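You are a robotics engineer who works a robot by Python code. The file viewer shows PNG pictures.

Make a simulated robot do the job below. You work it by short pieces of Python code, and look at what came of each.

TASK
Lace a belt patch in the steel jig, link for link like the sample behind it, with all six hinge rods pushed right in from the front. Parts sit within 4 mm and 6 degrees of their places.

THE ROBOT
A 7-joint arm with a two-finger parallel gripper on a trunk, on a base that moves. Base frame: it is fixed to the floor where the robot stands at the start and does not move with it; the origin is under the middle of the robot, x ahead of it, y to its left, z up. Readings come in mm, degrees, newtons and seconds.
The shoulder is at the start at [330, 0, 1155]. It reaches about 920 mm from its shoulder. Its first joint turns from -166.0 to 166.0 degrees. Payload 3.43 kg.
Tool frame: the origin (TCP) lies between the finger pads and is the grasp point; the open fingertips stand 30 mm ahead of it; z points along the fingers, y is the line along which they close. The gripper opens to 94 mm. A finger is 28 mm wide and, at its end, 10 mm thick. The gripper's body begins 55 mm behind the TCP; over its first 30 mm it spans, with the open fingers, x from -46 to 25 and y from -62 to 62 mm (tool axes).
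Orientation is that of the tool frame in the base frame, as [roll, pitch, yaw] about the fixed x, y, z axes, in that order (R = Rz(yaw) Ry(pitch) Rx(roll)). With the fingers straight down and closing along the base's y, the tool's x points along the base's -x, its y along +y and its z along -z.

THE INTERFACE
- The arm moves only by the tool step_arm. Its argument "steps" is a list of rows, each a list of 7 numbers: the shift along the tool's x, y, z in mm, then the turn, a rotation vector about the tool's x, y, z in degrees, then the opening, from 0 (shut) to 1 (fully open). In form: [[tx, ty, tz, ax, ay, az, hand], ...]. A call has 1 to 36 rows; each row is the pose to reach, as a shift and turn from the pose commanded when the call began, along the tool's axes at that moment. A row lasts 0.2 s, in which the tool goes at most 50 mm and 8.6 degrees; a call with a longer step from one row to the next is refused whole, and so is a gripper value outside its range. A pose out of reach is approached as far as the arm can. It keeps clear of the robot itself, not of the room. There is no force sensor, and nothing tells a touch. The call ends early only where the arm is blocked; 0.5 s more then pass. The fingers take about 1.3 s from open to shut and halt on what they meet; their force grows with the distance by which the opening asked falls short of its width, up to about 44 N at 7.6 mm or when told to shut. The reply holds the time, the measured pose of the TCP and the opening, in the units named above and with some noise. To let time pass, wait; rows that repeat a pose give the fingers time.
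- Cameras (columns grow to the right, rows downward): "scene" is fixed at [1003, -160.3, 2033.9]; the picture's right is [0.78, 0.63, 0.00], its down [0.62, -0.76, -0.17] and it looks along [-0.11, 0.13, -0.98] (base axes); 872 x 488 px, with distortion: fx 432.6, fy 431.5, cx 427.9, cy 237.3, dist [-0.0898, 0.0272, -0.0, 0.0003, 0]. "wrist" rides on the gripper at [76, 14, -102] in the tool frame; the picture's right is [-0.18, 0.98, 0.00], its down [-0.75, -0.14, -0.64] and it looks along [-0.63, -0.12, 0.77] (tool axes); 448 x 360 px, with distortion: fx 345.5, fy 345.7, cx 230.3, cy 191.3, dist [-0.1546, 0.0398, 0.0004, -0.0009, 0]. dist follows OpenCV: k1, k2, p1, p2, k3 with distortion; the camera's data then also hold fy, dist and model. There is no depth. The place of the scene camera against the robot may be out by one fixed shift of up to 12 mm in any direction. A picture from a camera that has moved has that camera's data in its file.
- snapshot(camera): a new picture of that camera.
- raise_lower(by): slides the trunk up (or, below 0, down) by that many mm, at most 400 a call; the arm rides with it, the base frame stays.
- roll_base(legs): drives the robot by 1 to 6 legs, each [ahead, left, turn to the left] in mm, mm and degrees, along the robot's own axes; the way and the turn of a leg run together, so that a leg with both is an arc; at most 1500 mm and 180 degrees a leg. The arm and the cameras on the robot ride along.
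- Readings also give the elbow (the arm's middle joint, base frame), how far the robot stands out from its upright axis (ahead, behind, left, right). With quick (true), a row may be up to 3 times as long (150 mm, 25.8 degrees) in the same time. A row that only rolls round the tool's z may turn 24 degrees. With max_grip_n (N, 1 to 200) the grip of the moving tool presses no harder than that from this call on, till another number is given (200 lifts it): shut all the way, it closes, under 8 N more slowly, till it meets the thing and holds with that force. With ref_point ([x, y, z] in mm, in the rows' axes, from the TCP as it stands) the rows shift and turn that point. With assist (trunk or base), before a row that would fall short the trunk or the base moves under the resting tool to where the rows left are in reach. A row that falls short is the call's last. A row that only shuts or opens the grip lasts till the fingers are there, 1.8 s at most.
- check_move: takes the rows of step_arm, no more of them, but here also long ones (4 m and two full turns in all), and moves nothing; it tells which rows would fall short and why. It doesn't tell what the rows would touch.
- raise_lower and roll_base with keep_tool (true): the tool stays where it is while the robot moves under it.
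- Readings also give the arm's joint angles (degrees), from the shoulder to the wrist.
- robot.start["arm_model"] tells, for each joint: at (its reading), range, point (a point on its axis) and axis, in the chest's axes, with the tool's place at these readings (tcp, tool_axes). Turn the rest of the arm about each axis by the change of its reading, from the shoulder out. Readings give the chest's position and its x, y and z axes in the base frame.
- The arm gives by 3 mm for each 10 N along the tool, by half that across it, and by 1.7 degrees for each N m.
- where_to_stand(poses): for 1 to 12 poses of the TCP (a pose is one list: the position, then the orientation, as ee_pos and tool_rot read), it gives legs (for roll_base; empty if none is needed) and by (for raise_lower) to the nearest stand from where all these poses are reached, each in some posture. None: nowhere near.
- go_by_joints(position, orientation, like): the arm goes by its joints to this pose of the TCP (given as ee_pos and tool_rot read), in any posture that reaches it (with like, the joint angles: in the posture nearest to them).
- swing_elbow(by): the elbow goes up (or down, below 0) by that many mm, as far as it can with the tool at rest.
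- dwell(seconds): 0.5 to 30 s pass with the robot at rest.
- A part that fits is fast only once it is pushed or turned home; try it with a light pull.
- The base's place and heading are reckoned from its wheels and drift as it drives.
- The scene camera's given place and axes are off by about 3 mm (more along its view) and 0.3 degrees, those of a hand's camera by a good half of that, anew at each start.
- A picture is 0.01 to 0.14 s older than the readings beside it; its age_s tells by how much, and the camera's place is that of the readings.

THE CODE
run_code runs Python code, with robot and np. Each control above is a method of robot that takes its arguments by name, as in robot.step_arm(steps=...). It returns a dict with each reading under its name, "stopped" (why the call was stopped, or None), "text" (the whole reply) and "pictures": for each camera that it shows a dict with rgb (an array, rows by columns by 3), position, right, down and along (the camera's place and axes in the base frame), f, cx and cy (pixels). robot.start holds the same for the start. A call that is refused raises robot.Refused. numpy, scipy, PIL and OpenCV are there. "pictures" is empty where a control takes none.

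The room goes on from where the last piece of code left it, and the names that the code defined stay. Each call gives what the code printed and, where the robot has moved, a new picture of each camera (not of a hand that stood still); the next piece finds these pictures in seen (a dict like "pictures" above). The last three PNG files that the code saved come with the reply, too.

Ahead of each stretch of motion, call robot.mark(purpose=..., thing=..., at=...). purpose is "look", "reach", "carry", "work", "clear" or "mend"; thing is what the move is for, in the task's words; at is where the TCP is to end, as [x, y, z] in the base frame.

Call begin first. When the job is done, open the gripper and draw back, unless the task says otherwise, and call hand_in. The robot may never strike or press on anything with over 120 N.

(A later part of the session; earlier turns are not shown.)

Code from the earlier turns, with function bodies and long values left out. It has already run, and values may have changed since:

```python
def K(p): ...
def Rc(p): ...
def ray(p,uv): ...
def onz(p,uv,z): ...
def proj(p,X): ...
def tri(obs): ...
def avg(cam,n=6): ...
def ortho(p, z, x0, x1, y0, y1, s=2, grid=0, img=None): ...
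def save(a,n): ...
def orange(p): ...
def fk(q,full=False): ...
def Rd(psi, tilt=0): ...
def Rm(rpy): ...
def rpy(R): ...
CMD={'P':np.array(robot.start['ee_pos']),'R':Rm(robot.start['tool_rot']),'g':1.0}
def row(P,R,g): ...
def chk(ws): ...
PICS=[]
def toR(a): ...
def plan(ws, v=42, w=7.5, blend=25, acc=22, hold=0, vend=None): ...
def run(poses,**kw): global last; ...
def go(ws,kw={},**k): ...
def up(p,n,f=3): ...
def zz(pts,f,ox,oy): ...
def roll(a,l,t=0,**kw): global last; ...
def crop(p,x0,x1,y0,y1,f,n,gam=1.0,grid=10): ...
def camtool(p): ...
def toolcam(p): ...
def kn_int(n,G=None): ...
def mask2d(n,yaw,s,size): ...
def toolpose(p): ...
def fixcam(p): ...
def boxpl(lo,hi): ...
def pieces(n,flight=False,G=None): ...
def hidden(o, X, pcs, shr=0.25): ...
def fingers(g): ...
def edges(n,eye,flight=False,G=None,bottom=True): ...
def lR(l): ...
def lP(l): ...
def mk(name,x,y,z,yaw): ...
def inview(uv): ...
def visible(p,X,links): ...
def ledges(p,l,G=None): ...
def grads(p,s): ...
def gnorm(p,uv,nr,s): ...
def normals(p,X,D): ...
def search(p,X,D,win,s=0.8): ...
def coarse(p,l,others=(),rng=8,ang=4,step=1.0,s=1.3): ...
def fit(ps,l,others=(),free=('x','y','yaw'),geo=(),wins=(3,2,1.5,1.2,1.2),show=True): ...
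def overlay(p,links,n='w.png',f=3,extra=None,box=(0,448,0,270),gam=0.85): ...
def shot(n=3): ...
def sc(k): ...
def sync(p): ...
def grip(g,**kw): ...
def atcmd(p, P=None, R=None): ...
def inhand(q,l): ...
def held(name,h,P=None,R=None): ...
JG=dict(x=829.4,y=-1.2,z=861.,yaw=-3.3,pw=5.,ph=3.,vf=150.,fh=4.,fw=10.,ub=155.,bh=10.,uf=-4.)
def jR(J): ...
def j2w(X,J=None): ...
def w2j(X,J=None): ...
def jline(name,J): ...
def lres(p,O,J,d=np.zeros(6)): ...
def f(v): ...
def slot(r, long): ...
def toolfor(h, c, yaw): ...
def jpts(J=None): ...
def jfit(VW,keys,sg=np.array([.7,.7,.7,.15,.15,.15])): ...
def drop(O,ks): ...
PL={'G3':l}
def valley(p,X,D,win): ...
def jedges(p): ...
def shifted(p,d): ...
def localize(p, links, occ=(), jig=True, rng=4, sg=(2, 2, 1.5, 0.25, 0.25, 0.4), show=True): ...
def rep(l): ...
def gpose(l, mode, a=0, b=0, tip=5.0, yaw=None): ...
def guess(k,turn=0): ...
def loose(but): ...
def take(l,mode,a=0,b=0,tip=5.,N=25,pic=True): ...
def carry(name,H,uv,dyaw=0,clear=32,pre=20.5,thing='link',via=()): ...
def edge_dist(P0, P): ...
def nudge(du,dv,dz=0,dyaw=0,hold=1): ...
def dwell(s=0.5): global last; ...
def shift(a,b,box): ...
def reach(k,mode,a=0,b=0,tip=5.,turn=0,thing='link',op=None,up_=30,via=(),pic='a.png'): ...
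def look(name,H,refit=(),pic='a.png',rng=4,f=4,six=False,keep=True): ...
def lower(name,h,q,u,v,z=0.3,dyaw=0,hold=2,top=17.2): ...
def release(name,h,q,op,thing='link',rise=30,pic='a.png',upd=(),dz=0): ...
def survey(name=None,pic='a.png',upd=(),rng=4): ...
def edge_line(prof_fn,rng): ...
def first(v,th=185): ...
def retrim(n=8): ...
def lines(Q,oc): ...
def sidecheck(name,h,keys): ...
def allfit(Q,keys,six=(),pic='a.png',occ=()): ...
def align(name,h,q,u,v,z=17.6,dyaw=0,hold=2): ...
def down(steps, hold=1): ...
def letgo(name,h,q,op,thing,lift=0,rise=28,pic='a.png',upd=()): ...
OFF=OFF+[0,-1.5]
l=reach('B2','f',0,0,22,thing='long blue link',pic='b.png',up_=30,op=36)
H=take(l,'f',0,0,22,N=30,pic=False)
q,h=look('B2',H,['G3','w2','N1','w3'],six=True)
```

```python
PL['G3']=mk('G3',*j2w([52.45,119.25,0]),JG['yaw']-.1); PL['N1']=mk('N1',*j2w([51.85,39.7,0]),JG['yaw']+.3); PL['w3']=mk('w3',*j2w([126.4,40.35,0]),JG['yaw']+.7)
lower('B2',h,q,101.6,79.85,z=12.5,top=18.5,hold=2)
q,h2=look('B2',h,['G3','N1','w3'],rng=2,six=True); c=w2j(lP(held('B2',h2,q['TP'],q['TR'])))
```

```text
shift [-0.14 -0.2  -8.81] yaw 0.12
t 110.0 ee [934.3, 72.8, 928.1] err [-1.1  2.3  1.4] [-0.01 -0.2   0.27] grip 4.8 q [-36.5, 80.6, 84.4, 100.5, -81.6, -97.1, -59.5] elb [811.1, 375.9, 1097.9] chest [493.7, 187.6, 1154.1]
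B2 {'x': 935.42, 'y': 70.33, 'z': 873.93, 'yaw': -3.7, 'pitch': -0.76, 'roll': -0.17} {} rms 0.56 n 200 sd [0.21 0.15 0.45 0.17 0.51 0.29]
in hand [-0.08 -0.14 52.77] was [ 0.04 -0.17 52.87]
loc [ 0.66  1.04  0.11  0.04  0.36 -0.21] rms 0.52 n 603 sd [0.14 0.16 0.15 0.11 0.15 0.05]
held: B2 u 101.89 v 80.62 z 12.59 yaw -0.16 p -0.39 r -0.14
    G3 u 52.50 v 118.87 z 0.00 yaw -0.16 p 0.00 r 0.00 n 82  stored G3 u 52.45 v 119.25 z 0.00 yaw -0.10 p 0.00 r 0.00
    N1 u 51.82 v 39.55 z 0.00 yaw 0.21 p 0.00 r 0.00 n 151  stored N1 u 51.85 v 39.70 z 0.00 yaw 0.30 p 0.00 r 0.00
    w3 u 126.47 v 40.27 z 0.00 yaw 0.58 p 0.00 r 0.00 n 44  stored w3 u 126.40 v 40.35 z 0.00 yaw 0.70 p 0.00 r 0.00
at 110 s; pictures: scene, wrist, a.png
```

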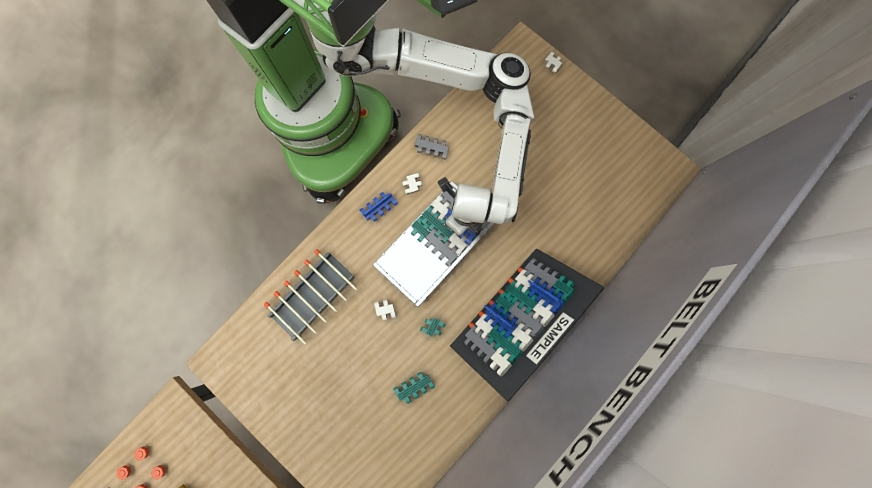

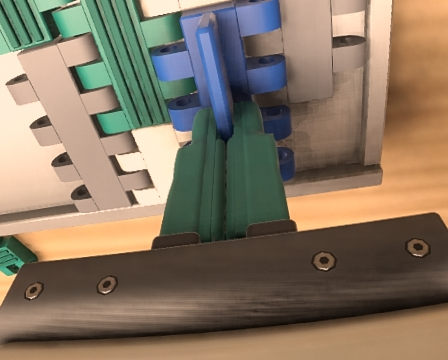

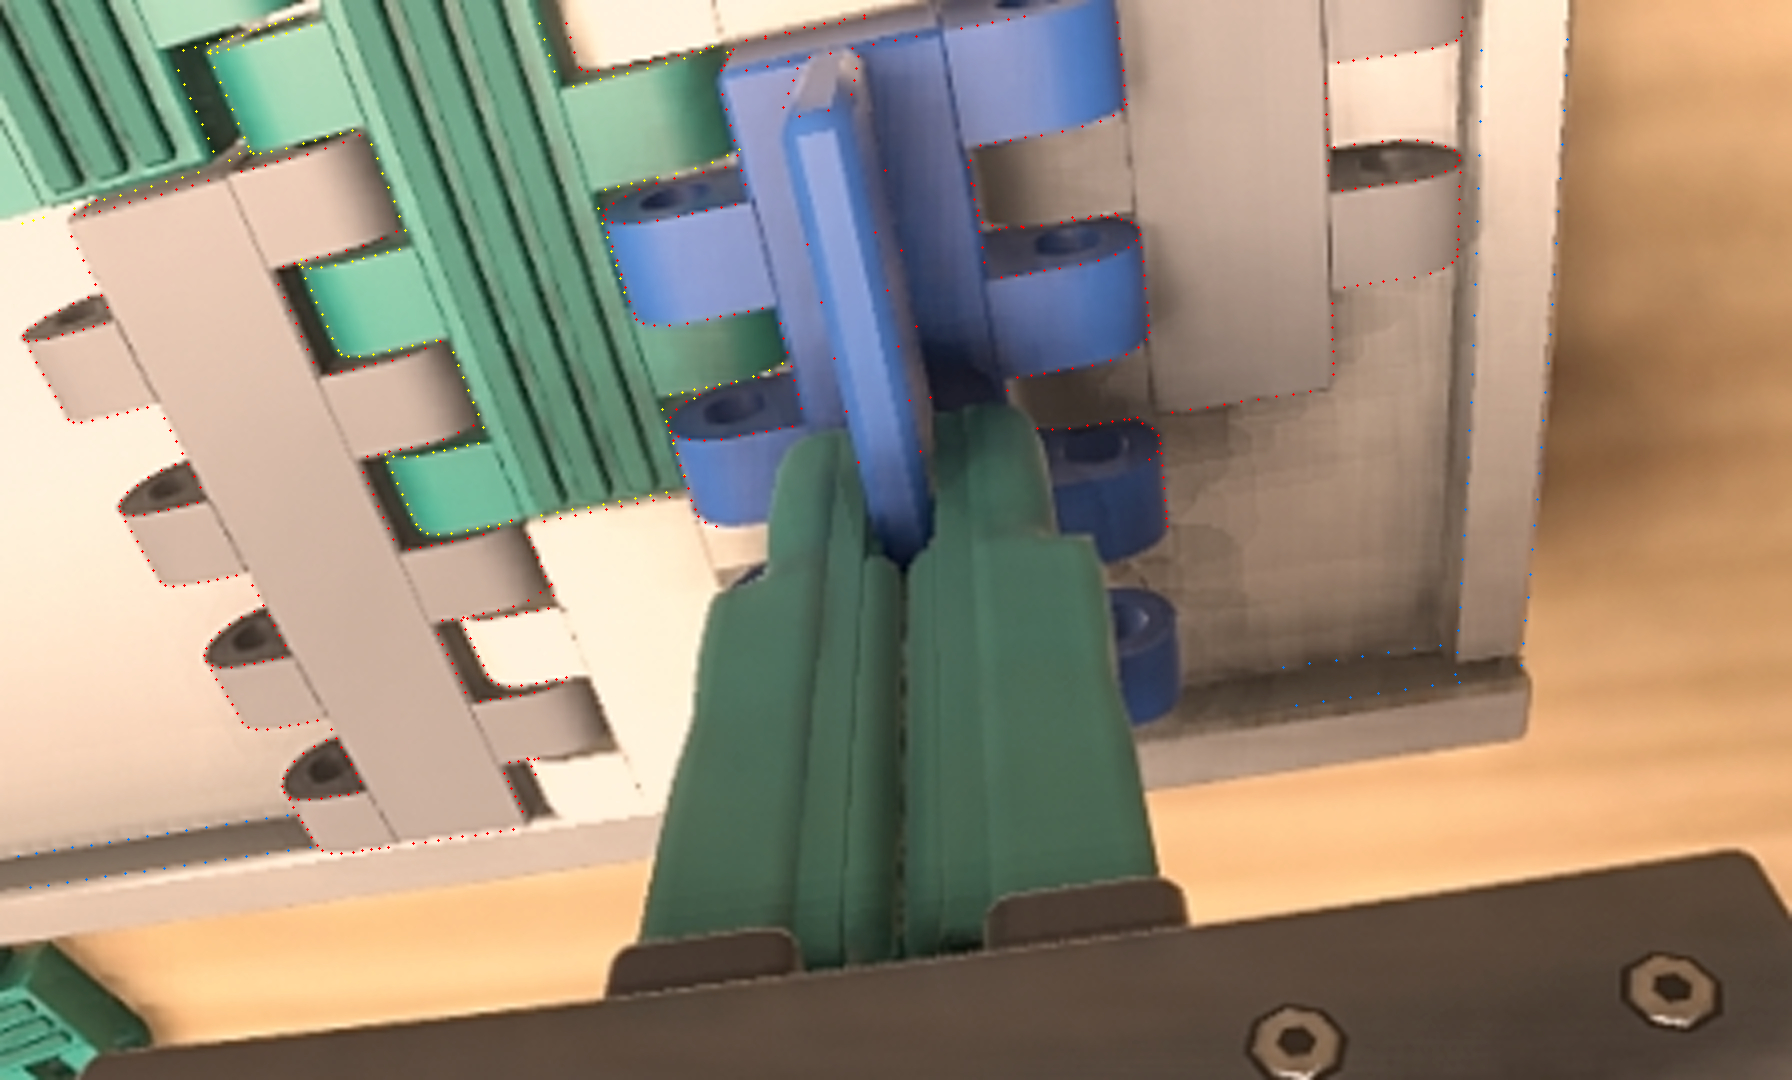

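```python
down([(-.15,-.3,-1),(-.2,-.5,-3),(-.2,-.5,-5.5),(-.2,-.5,-8),(-.2,-.5,-10.5),(-.2,-.5,-12.3)],hold=2)
q,h2=look('B2',h,['G3','N1','w3'],rng=2,six=True); m=held('B2',h2,q['TP'],q['TR']); c=w2j(lP(m))
if c[2]<1.5 and abs(m['pitch'])<1.2:
    q=letgo('B2',h2,q,24,'long blue link',rise=30,upd=('G3','N1'),pic='b.png')
```

```text
t 111.7 ee [934.5, 70.9, 915.6] err [-0.6  0.9  1.2] [-0.12 -0.29 -0.03] grip 4.8 q [-36.4, 79.6, 85.2, 100.2, -80.5, -96.4, -59.3] elb [806.9, 375.0, 1090.8] chest [493.7, 187.5, 1154.1]
B2 {'x': 935.44, 'y': 69.87, 'z': 861.52, 'yaw': -3.65, 'pitch': -1.27, 'roll': -0.11} {} rms 0.61 n 172 sd [0.34 0.2  0.57 0.24 0.69 0.38]
in hand [-0.32 -0.1  52.89] was [ 0.04 -0.17 52.87]
loc [ 1.72  0.67  0.81 -0.17  0.46 -0.29] rms 0.54 n 646 sd [0.11 0.13 0.14 0.11 0.15 0.05]
held: B2 u 102.94 v 79.67 z 0.87 yaw -0.18 p -0.82 r -0.31
    G3 u 52.50 v 119.11 z 0.00 yaw -0.24 p 0.00 r 0.00 n 114  stored G3 u 52.45 v 119.25 z 0.00 yaw -0.10 p 0.00 r 0.00
    N1 u 51.83 v 39.61 z 0.00 yaw 0.00 p 0.00 r 0.00 n 168  stored N1 u 51.85 v 39.70 z 0.00 yaw 0.30 p 0.00 r 0.00
    w3 u 126.48 v 39.79 z 0.00 yaw 0.05 p 0.00 r 0.00 n 45  stored w3 u 126.40 v 40.35 z 0.00 yaw 0.70 p 0.00 r 0.00
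t 113.7 ee [934.4, 71.3, 946.6] err [-0.7  1.3  2.2] [-0.12 -0.29 -0.03] grip 24.0 q [-36.2, 82.8, 83.2, 100.5, -84.0, -97.9, -59.9] elb [810.7, 375.2, 1108.5] chest [494.6, 187.9, 1151.0]
loc [ 1.5   1.99  0.79 -0.36  0.5  -0.36] rms 0.53 n 609 sd [0.23 0.22 0.19 0.14 0.18 0.05]
    G3 u 52.49 v 119.14 z 0.00 yaw -0.34 p 0.00 r 0.00 n 115 rms 0.49  stored G3 u 52.45 v 119.25 z 0.00 yaw -0.10 p 0.00 r 0.00
    N1 u 51.80 v 39.70 z 0.00 yaw -0.06 p 0.00 r 0.00 n 157 rms 0.53  stored N1 u 51.85 v 39.70 z 0.00 yaw 0.30 p 0.00 r 0.00
    n1 u 25.96 v -1.04 z 0.00 yaw -0.23 p 0.00 r 0.00 n 44 rms 0.38  stored n1 u 27.00 v -0.40 z 0.00 yaw 0.00 p 0.00 r 0.00
    G2 u 101.88 v 0.45 z 0.00 yaw -0.05 p 0.00 r 0.00 n 247 rms 0.32  stored G2 u 101.85 v 0.24 z 0.00 yaw -0.10 p 0.00 r 0.00
    w3 u 126.38 v 39.77 z 0.00 yaw -0.21 p 0.00 r 0.00 n 50 rms 0.41  stored w3 u 126.40 v 40.35 z 0.00 yaw 0.70 p 0.00 r 0.00
    B2 u 102.22 v 79.63 z 0.00 yaw -0.19 p 0.00 r 0.00 n 218 rms 0.53  stored B2 u 102.94 v 79.67 z 0.00 yaw -0.18 p 0.00 r 0.00
      6dof B2 u 102.10 v 79.42 z -0.03 yaw -0.32 p 0.38 r -0.63
at 114 s; pictures: scene, wrist, a.png, b.png
```

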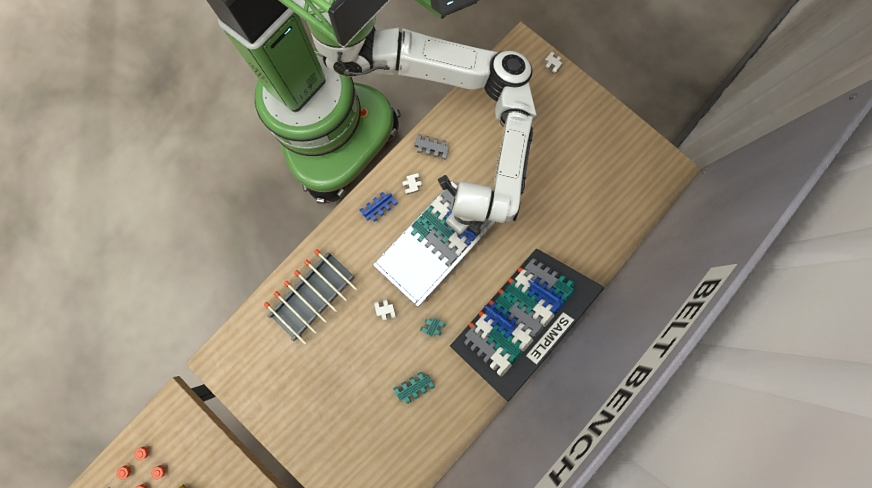

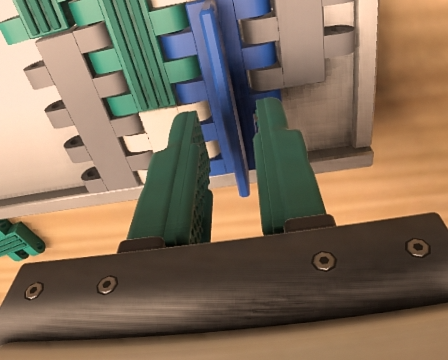

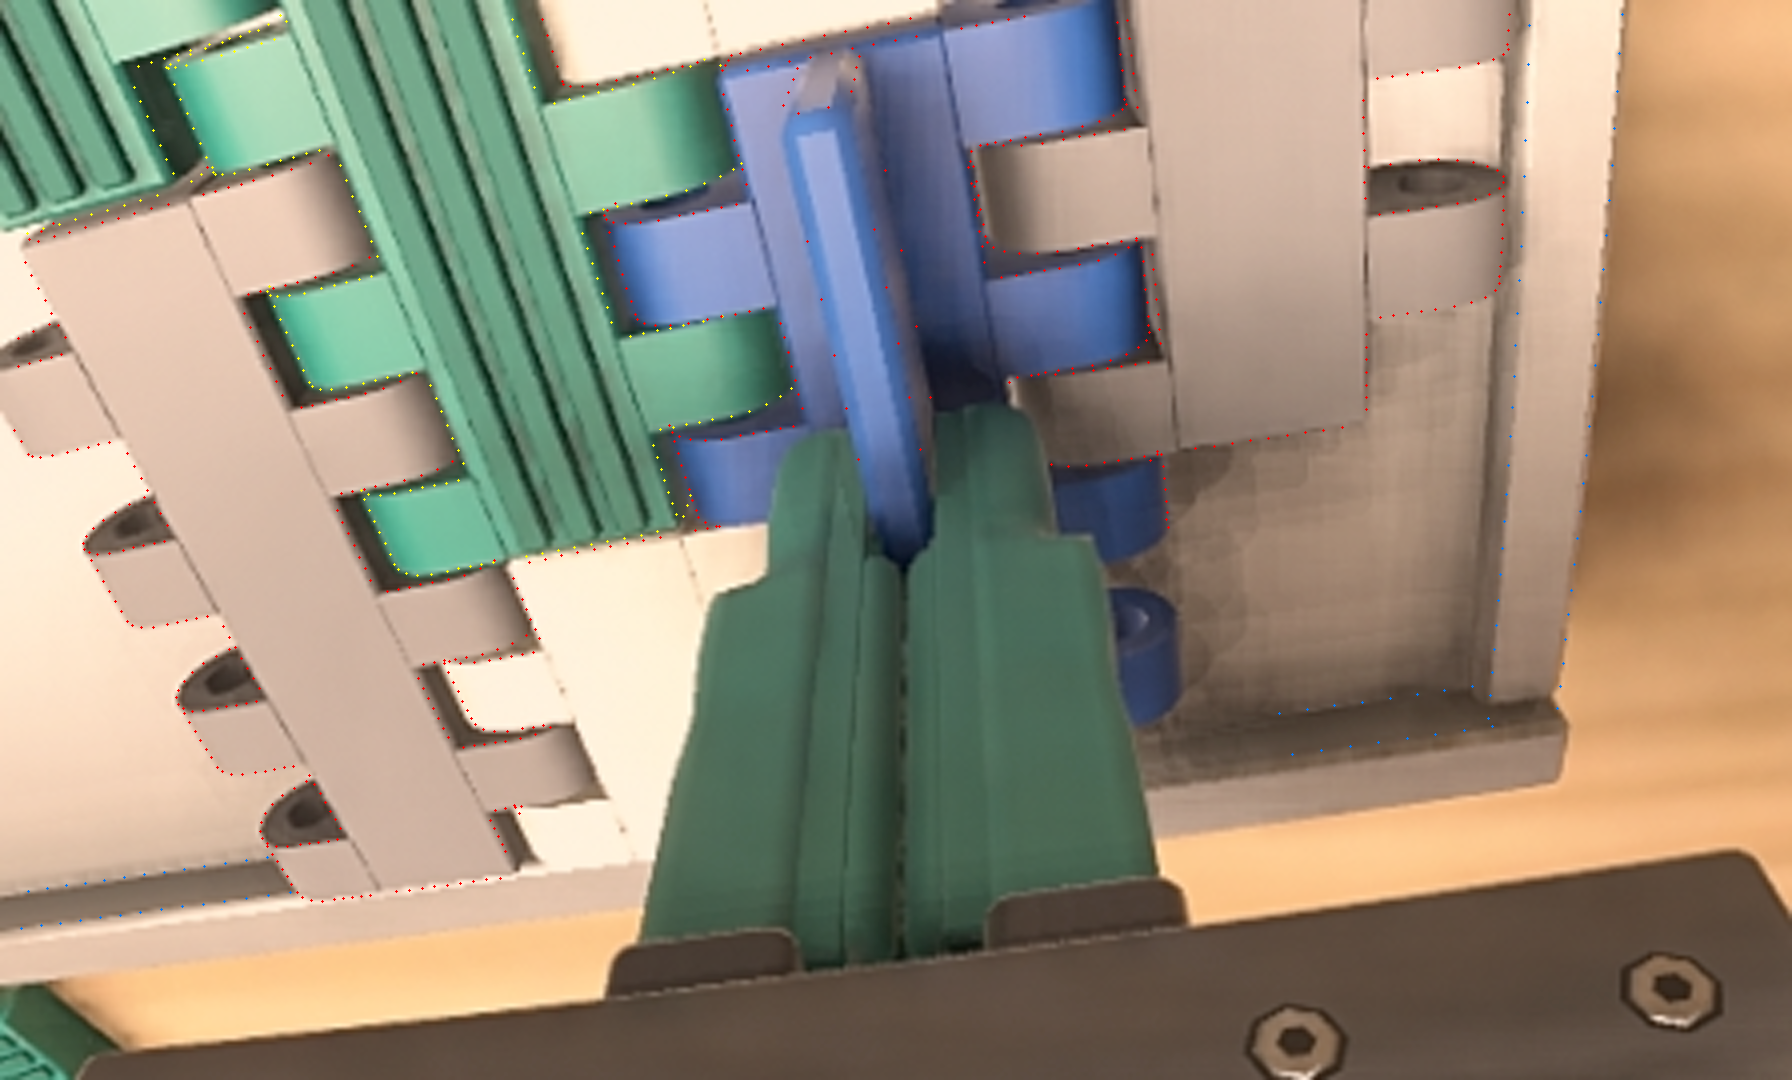

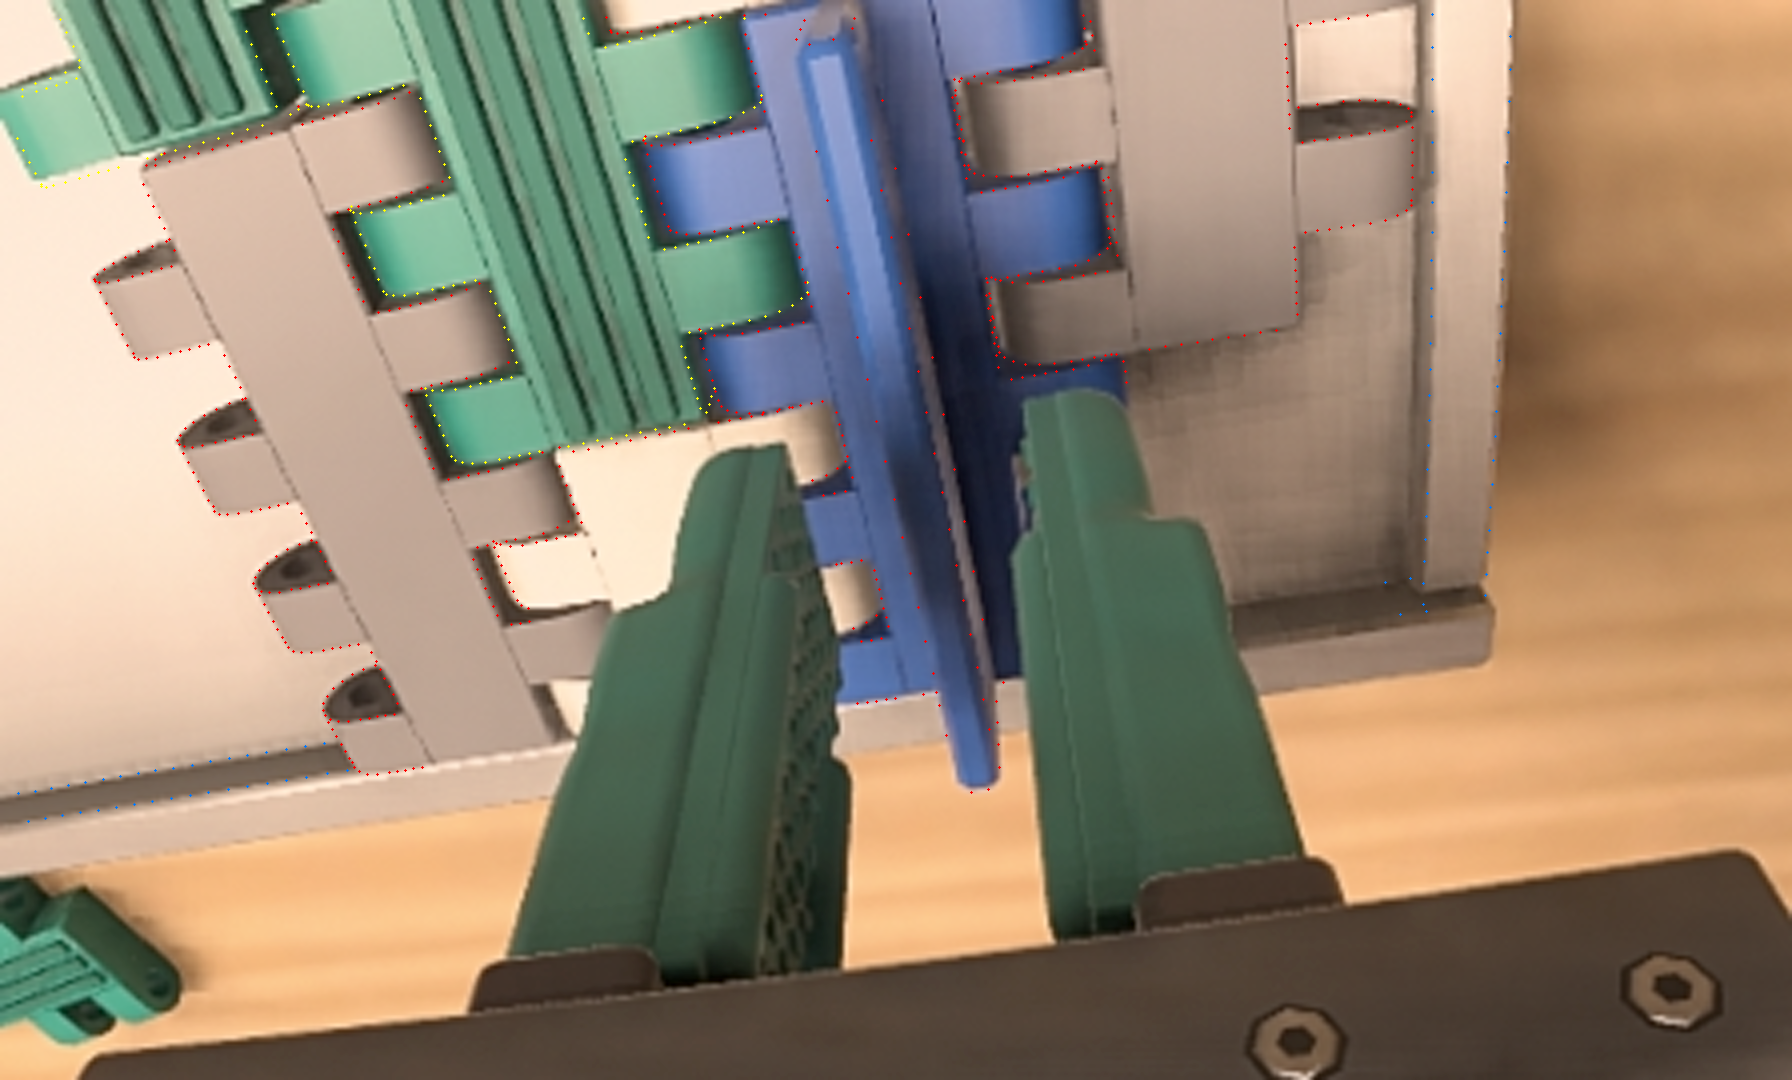

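```python
PL['n1']=mk('n1',*j2w([26.1,-.9,0]),JG['yaw']-.1); PL['w3']=mk('w3',*j2w([126.4,39.8,0]),JG['yaw']-.1); PL['B2']=mk('B2',*j2w([102.15,79.55,0]),JG['yaw']-.2)
l=reach('w4','v',0,0,4,thing='short white link',pic='b.png')
H=take(l,'v',0,0,4,N=25,pic=True)
```

```text
t 117.8 ee [832.0, 674.1, 880.6] err [-1.9  1.4 -0.5] [-0.   0.1  0.1] grip 77.7 q [-90.8, 80.6, 86.2, 65.2, -79.8, -89.6, 24.2] elb [524.9, 556.8, 1096.7] chest [493.1, 187.9, 1154.4]
w4 {'x': 836.43, 'y': 672.46, 'z': 817.76, 'yaw': 1.21} {} rms 0.48 n 208 sd [0.19 0.08 0.37 0.16]
guess 833.9279731993299 672.6882747068677 1.7
t 120.6 ee [834.9, 675.4, 851.1] err [-1.5  2.9 -0.7] [-0.21  0.3   0.09] grip 55.2 q [-90.0, 78.0, 86.8, 63.2, -77.9, -87.7, 25.6] elb [527.9, 551.5, 1078.2] chest [493.2, 187.9, 1154.4]
w4 {'x': 836.52, 'y': 672.61, 'z': 818.2, 'yaw': 1.21} {} rms 0.53 n 167 sd [0.22 0.1  0.36 0.18]
w4 {'x': 836.47, 'y': 672.58, 'z': 818.23, 'yaw': 1.17, 'pitch': 0.16, 'roll': -0.17} {} rms 0.52 n 166 sd [0.29 0.14 0.4  0.25 0.38 0.53]
in hand [-0.09  0.15 33.57]
at 121 s; pictures: scene, wrist, b.png, a.png
```

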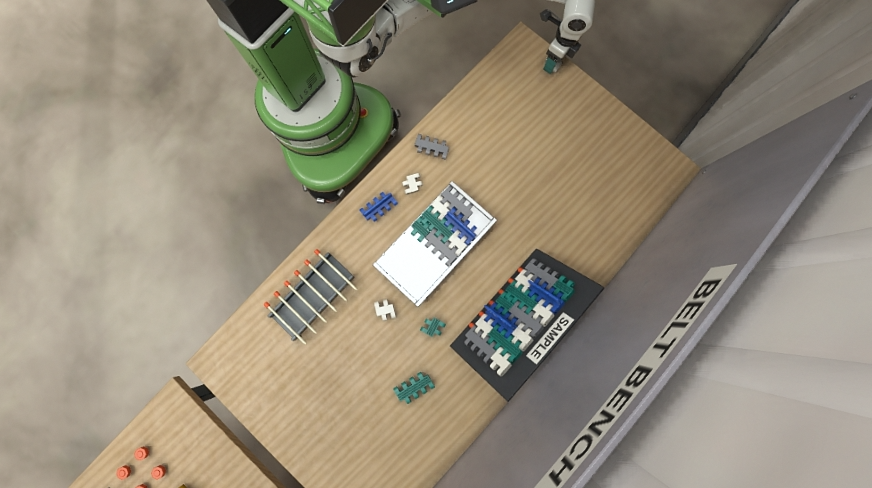

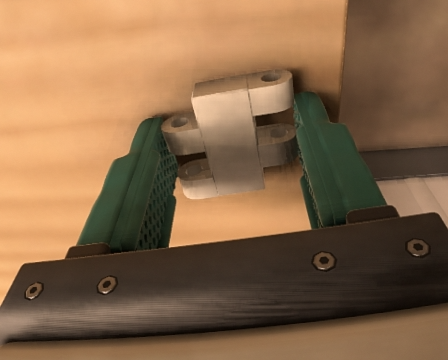

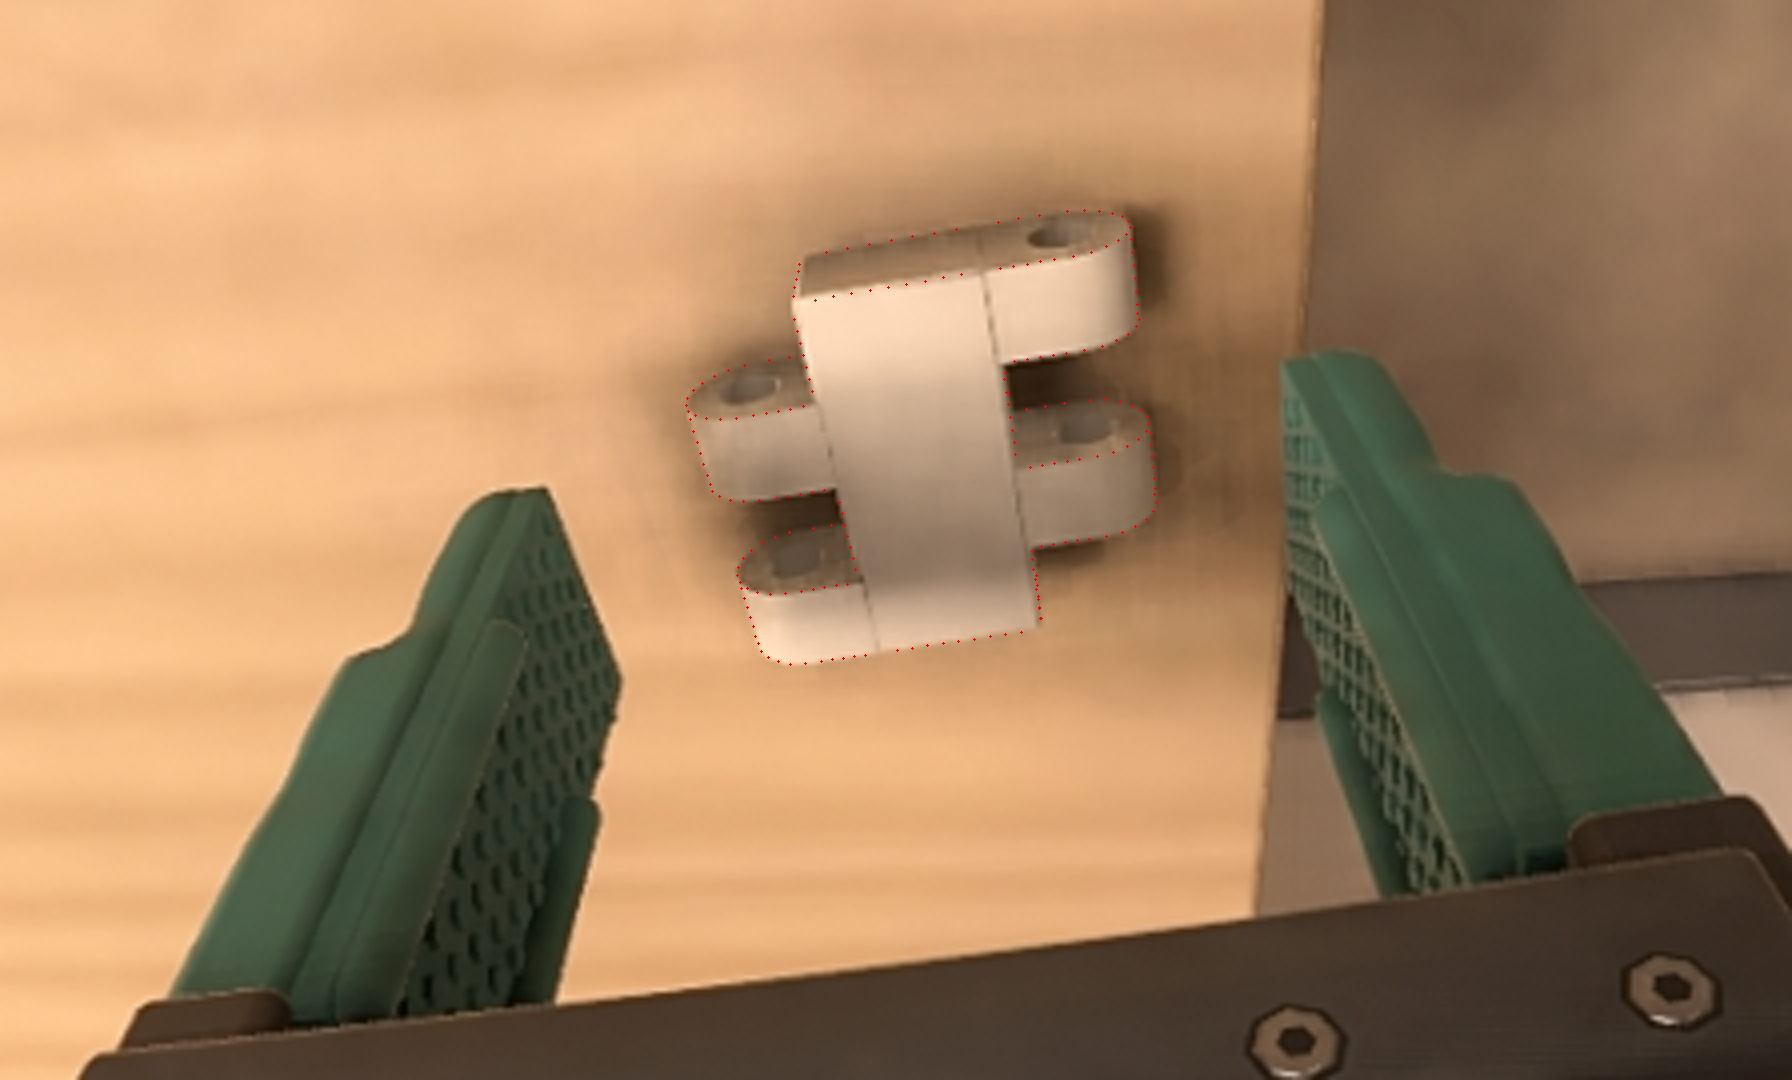

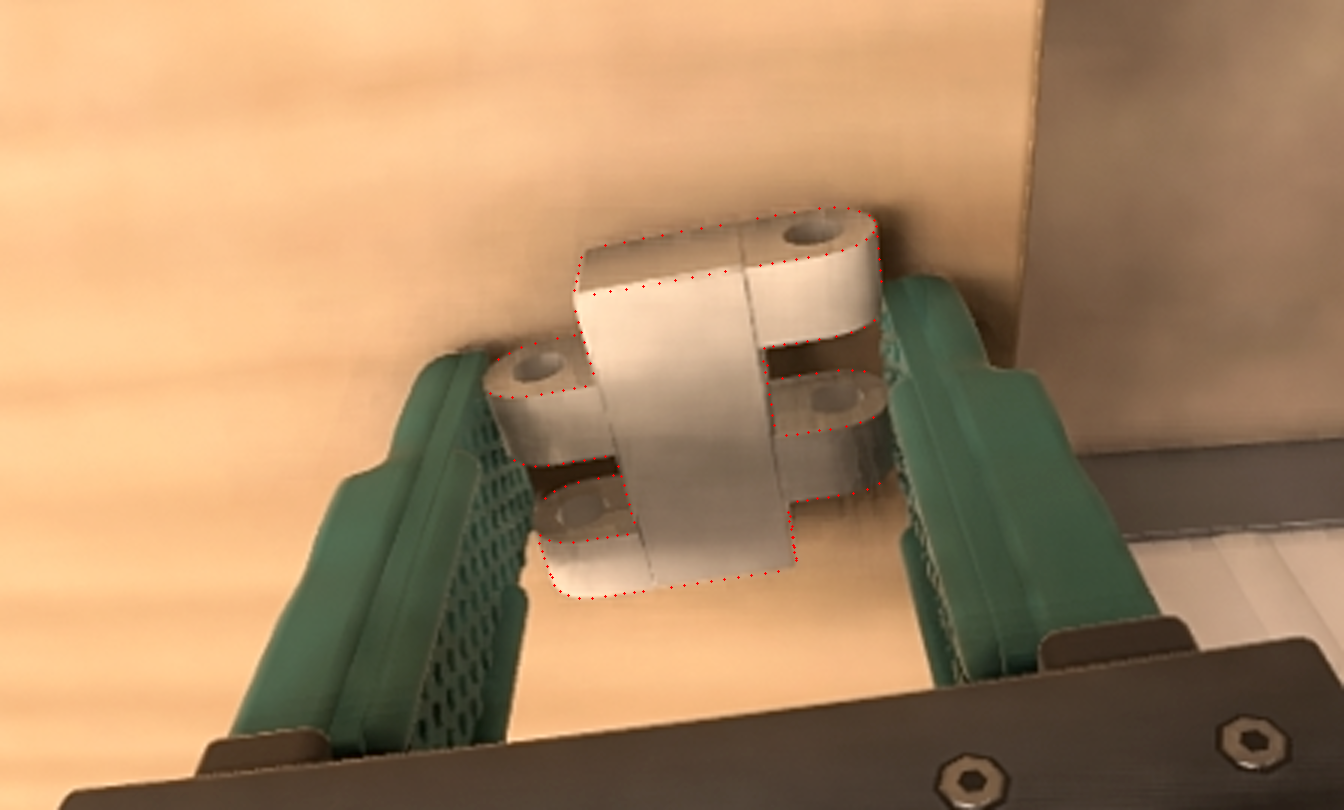

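```python
carry('w4',H,(26.0,-81),thing='short white link',pre=9,clear=48)
q,h=look('w4',H,['n1','G2'])
```

```text
t 125.7 ee [848.4, -84.0, 904.8] err [-1.   1.   0.8] [-0.3   0.02  0.15] grip 55.2 q [-15.0, 81.2, 88.8, 101.9, -81.7, -92.7, -83.0] elb [856.8, 249.9, 1102.9] chest [493.3, 187.6, 1154.8]
w4 {'x': 849.76, 'y': -85.07, 'z': 870.03, 'yaw': -3.77} {} rms 0.54 n 146 sd [0.23 0.13 0.4  0.21]
in hand [-0.41  0.01 33.99] was [-0.09  0.15 33.57]
loc [-0.11  0.07 -0.    0.02  0.04 -0.09] rms 0.60 n 202 sd [0.2  0.19 0.25 0.2  0.24 0.11]
held: w4 u 26.02 v -81.00 z 8.78 yaw -0.10 p 0.04 r 0.01
    n1 u 26.05 v -0.79 z 0.00 yaw -0.11 p 0.00 r 0.00 n 93  stored n1 u 26.10 v -0.90 z 0.00 yaw -0.10 p 0.00 r 0.00
    G2 u 101.43 v -0.61 z 0.00 yaw -1.48 p 0.00 r 0.00 n 19  stored G2 u 101.85 v 0.24 z 0.00 yaw -0.10 p 0.00 r 0.00
at 126 s; pictures: scene, wrist, a.png
```

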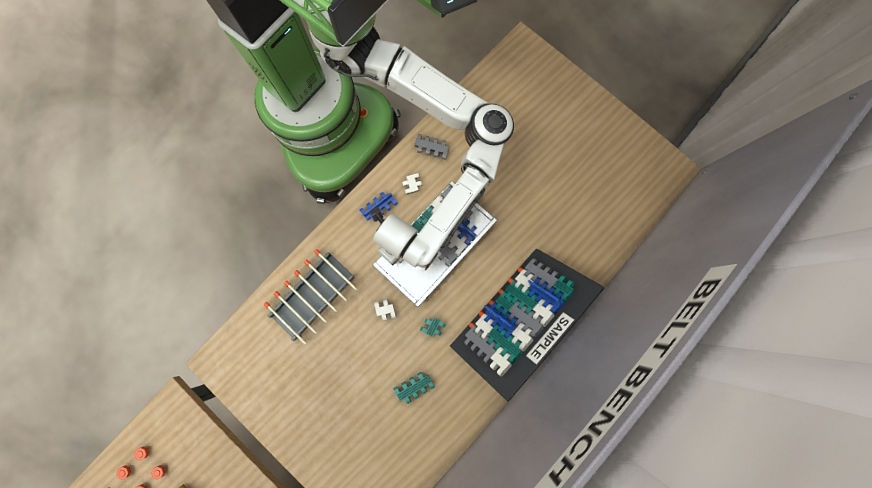

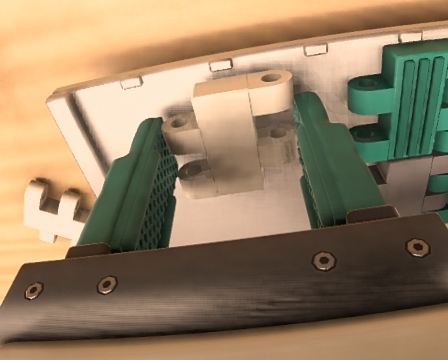

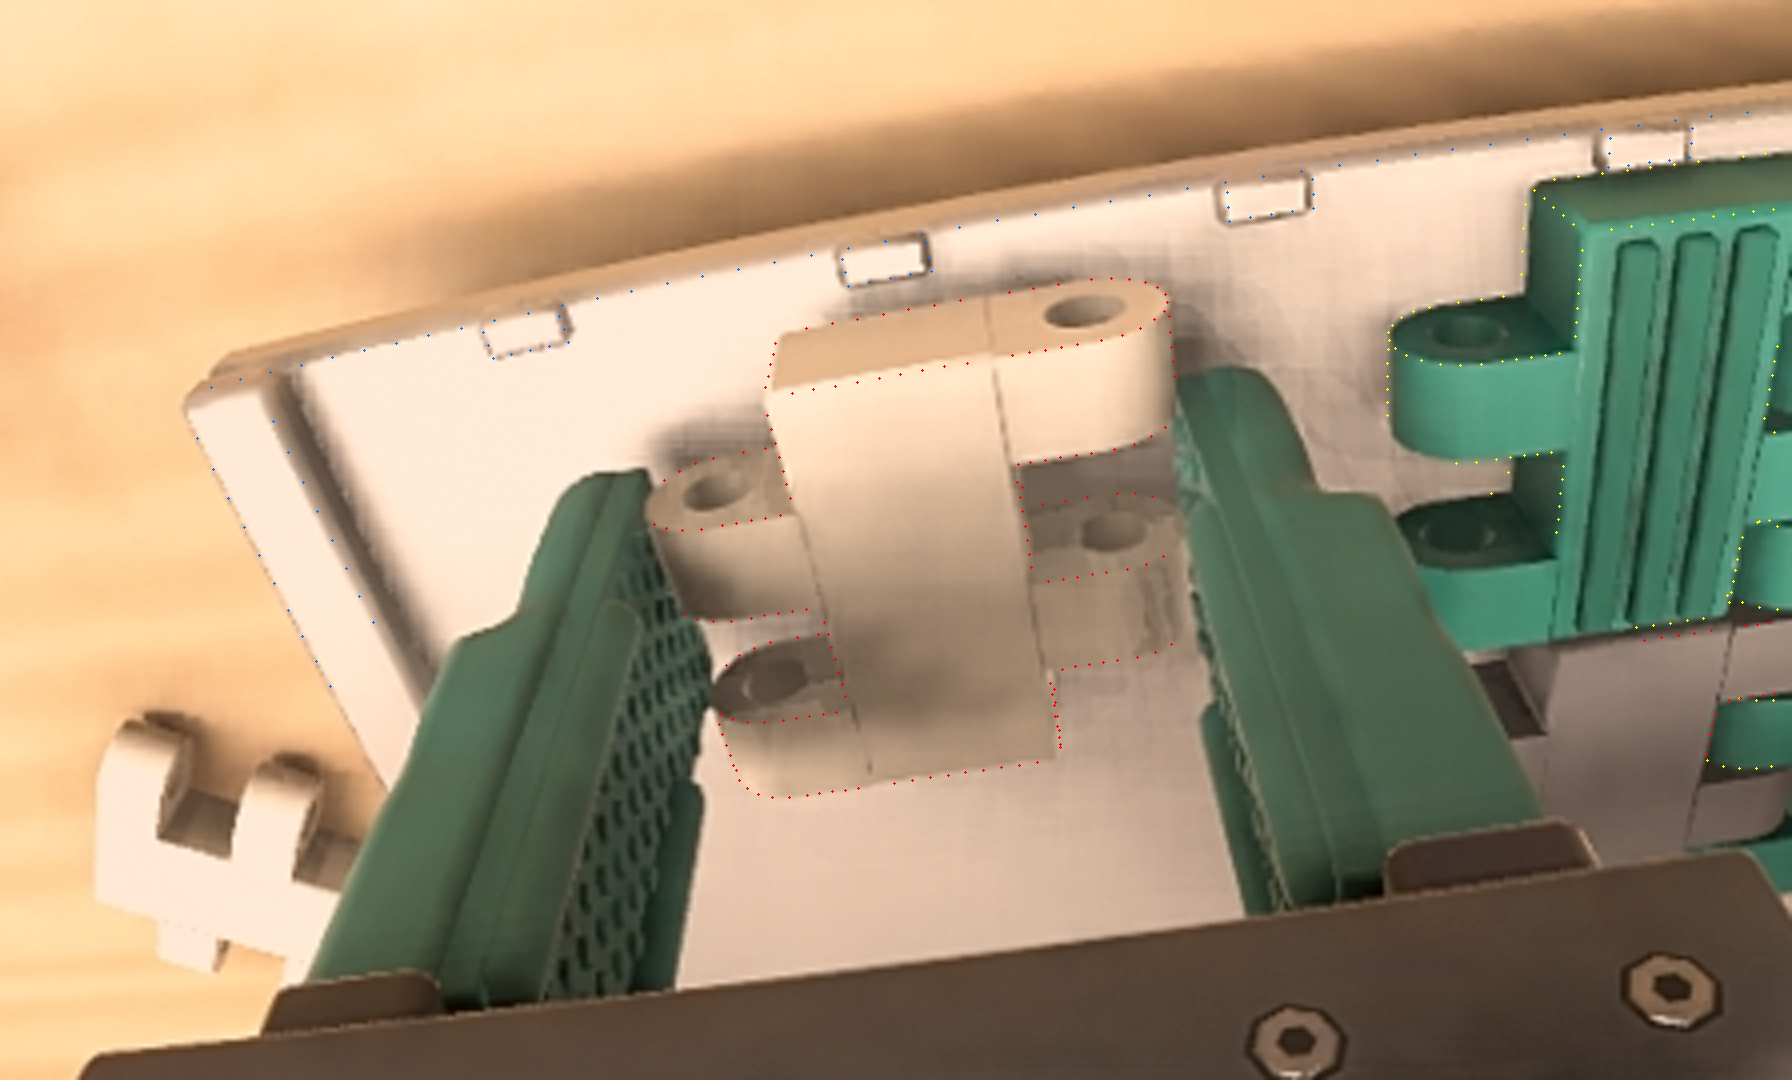

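```python
down([(.2,.1,-1),(.5,.3,-3),(.5,.3,-5.3),(.5,.3,-7.3),(.5,.3,-8.6)],hold=2)
q,h2=look('w4',h,['n1'],rng=2,six=True,pic=None); m=held('w4',h2,q['TP'],q['TR']); c=w2j(lP(m))
if c[2]<1.2 and abs(m['pitch'])<1.2 and 26<c[0]<27.5:
    q=letgo('w4',h2,q,66,'short white link',rise=30,pic='b.png')
```

```text
t 127.2 ee [848.5, -83.5, 896.2] err [-1.4  1.3  0.8] [-0.3   0.02  0.15] grip 55.2 q [-15.3, 80.4, 89.5, 101.9, -80.8, -92.2, -82.7] elb [853.6, 246.2, 1091.8] chest [493.3, 187.7, 1154.8]
w4 {'x': 850.26, 'y': -84.69, 'z': 861.51, 'yaw': -3.67, 'pitch': 0.02, 'roll': -0.13} {} rms 0.45 n 152 sd [0.25 0.14 0.38 0.23 0.36 0.48]
in hand [-0.38  0.11 33.92] was [-0.25  0.08 33.78]
loc [-0.41  1.13  0.14  0.02  0.17 -0.1 ] rms 0.66 n 163 sd [0.23 0.2  0.25 0.23 0.39 0.14]
held: w4 u 26.20 v -79.63 z 0.19 yaw -0.03 p 0.19 r -0.13
    n1 u 26.10 v -0.68 z 0.00 yaw -0.10 p 0.00 r 0.00 n 74  stored n1 u 26.10 v -0.90 z 0.00 yaw -0.10 p 0.00 r 0.00
t 129.1 ee [849.1, -83.3, 927.3] err [-0.8  1.5  1.9] [-0.3   0.02  0.15] grip 65.9 q [-15.0, 84.0, 87.4, 102.3, -84.8, -93.6, -83.3] elb [857.4, 248.9, 1113.3] chest [493.4, 187.8, 1151.6]
loc [-0.06  0.43  0.39  0.04  0.2  -0.13] rms 0.54 n 290 sd [0.29 0.24 0.23 0.18 0.28 0.09]
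    N1 u 51.90 v 39.71 z 0.00 yaw -0.65 p 0.00 r 0.00 n 46 rms 0.30  stored N1 u 51.80 v 39.70 z 0.00 yaw -0.06 p 0.00 r 0.00
    n1 u 26.10 v -0.80 z 0.00 yaw -0.41 p 0.00 r 0.00 n 136 rms 0.47  stored n1 u 26.10 v -0.90 z 0.00 yaw -0.10 p 0.00 r 0.00
    w4 u 26.33 v -79.66 z 0.00 yaw -0.14 p 0.00 r 0.00 n 200 rms 0.50  stored w4 u 26.20 v -79.63 z 0.00 yaw -0.03 p 0.00 r 0.00
      6dof w4 u 26.52 v -79.68 z -0.39 yaw -0.05 p -0.04 r 0.23
at 129 s; pictures: scene, wrist, b.png
```

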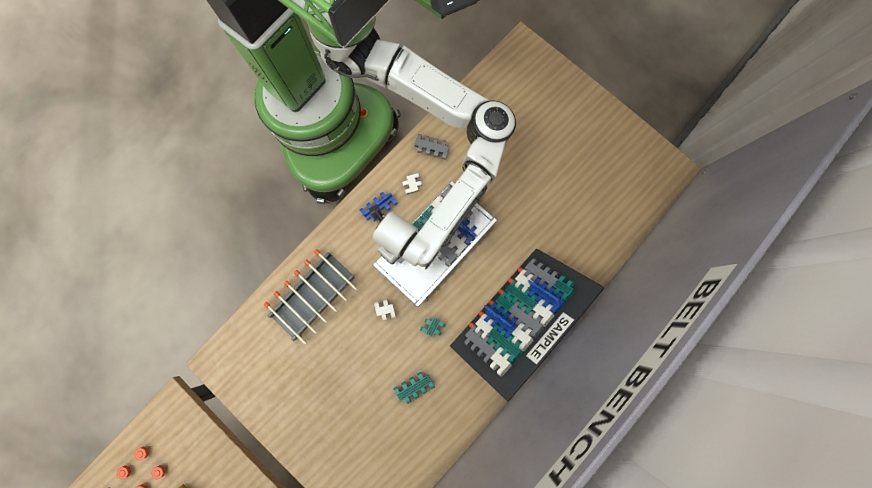

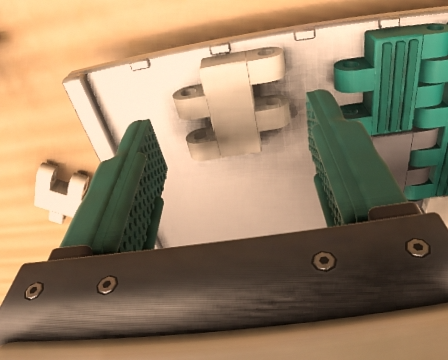

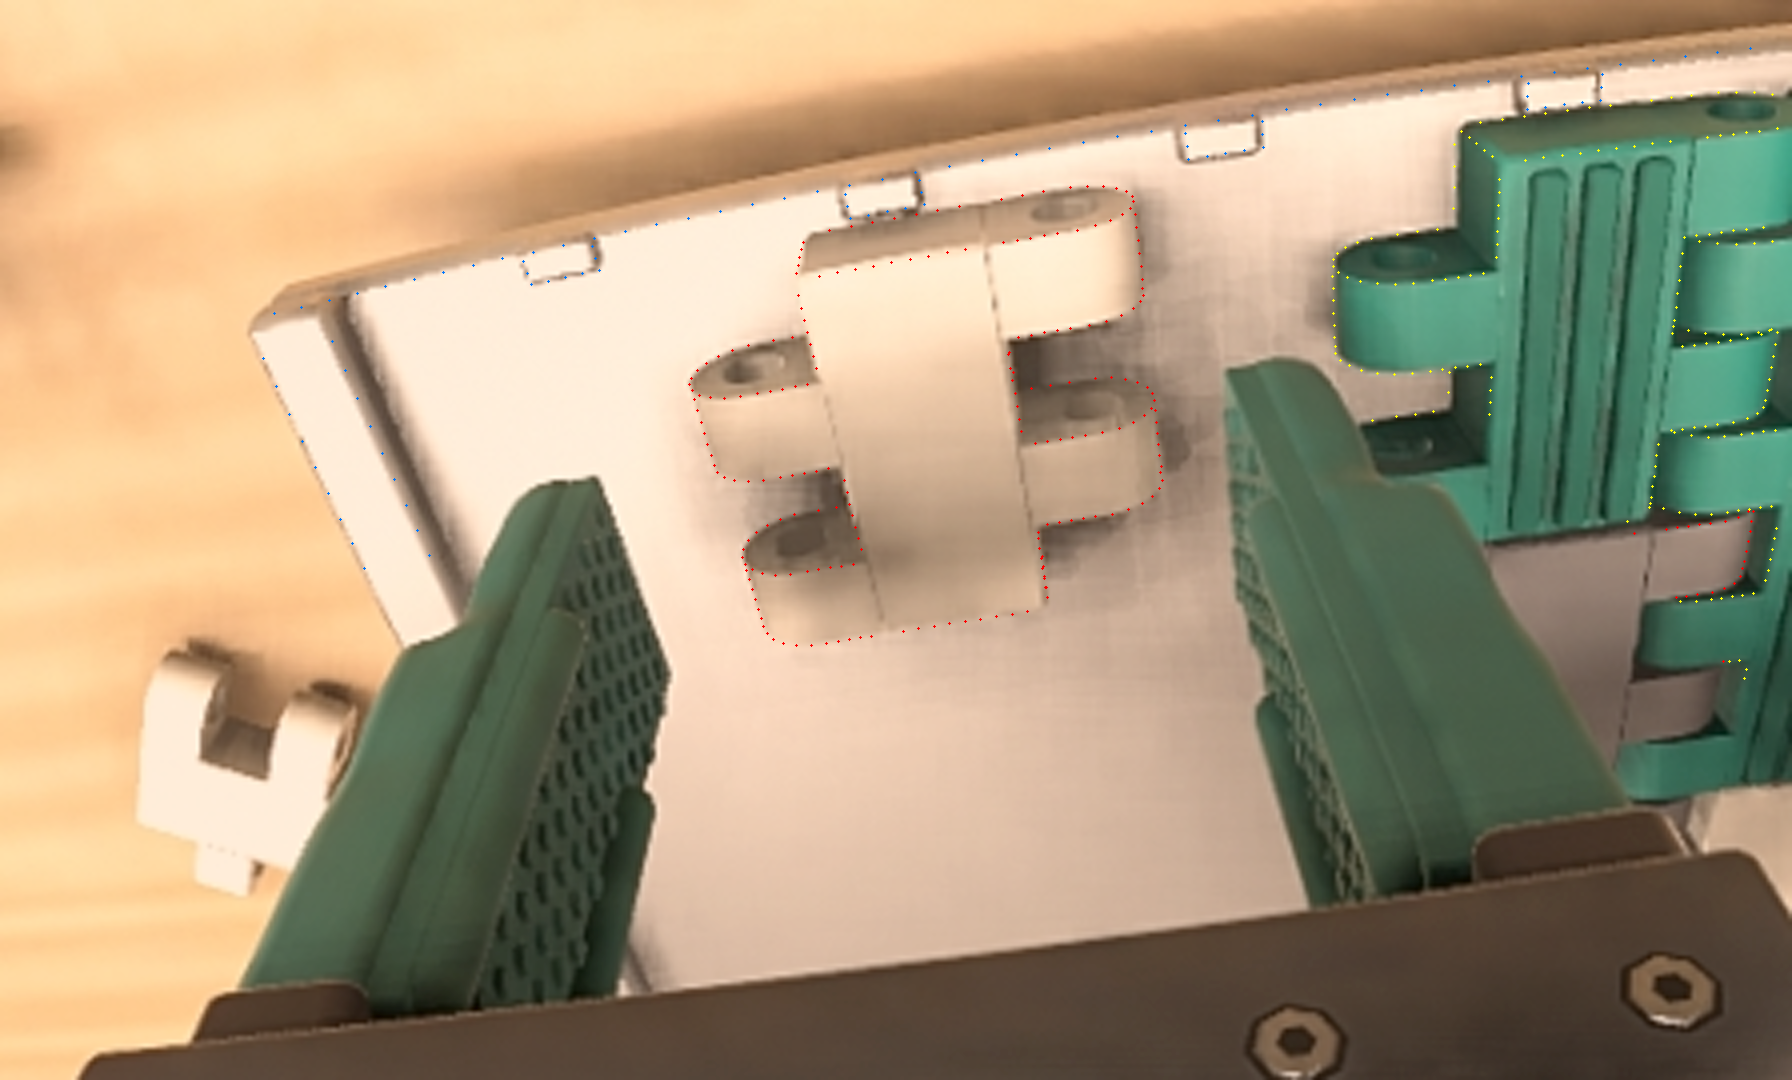

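```python
lg=guess('G1'); P,yaw=gpose(lg,'v',18.75,0,6.5); r=chk([((790,90,935),10),(P+[0,0,30],yaw),(P,yaw)])
if r['every row is in reach']:
    l=reach('G1','v',18.75,0,6.5,thing='long grey link',pic='b.png')
    H=take(l,'v',18.75,0,6.5,N=30,pic=True)
```

```text
every row is in reach
at 129 s; pictures: scene, wrist
```

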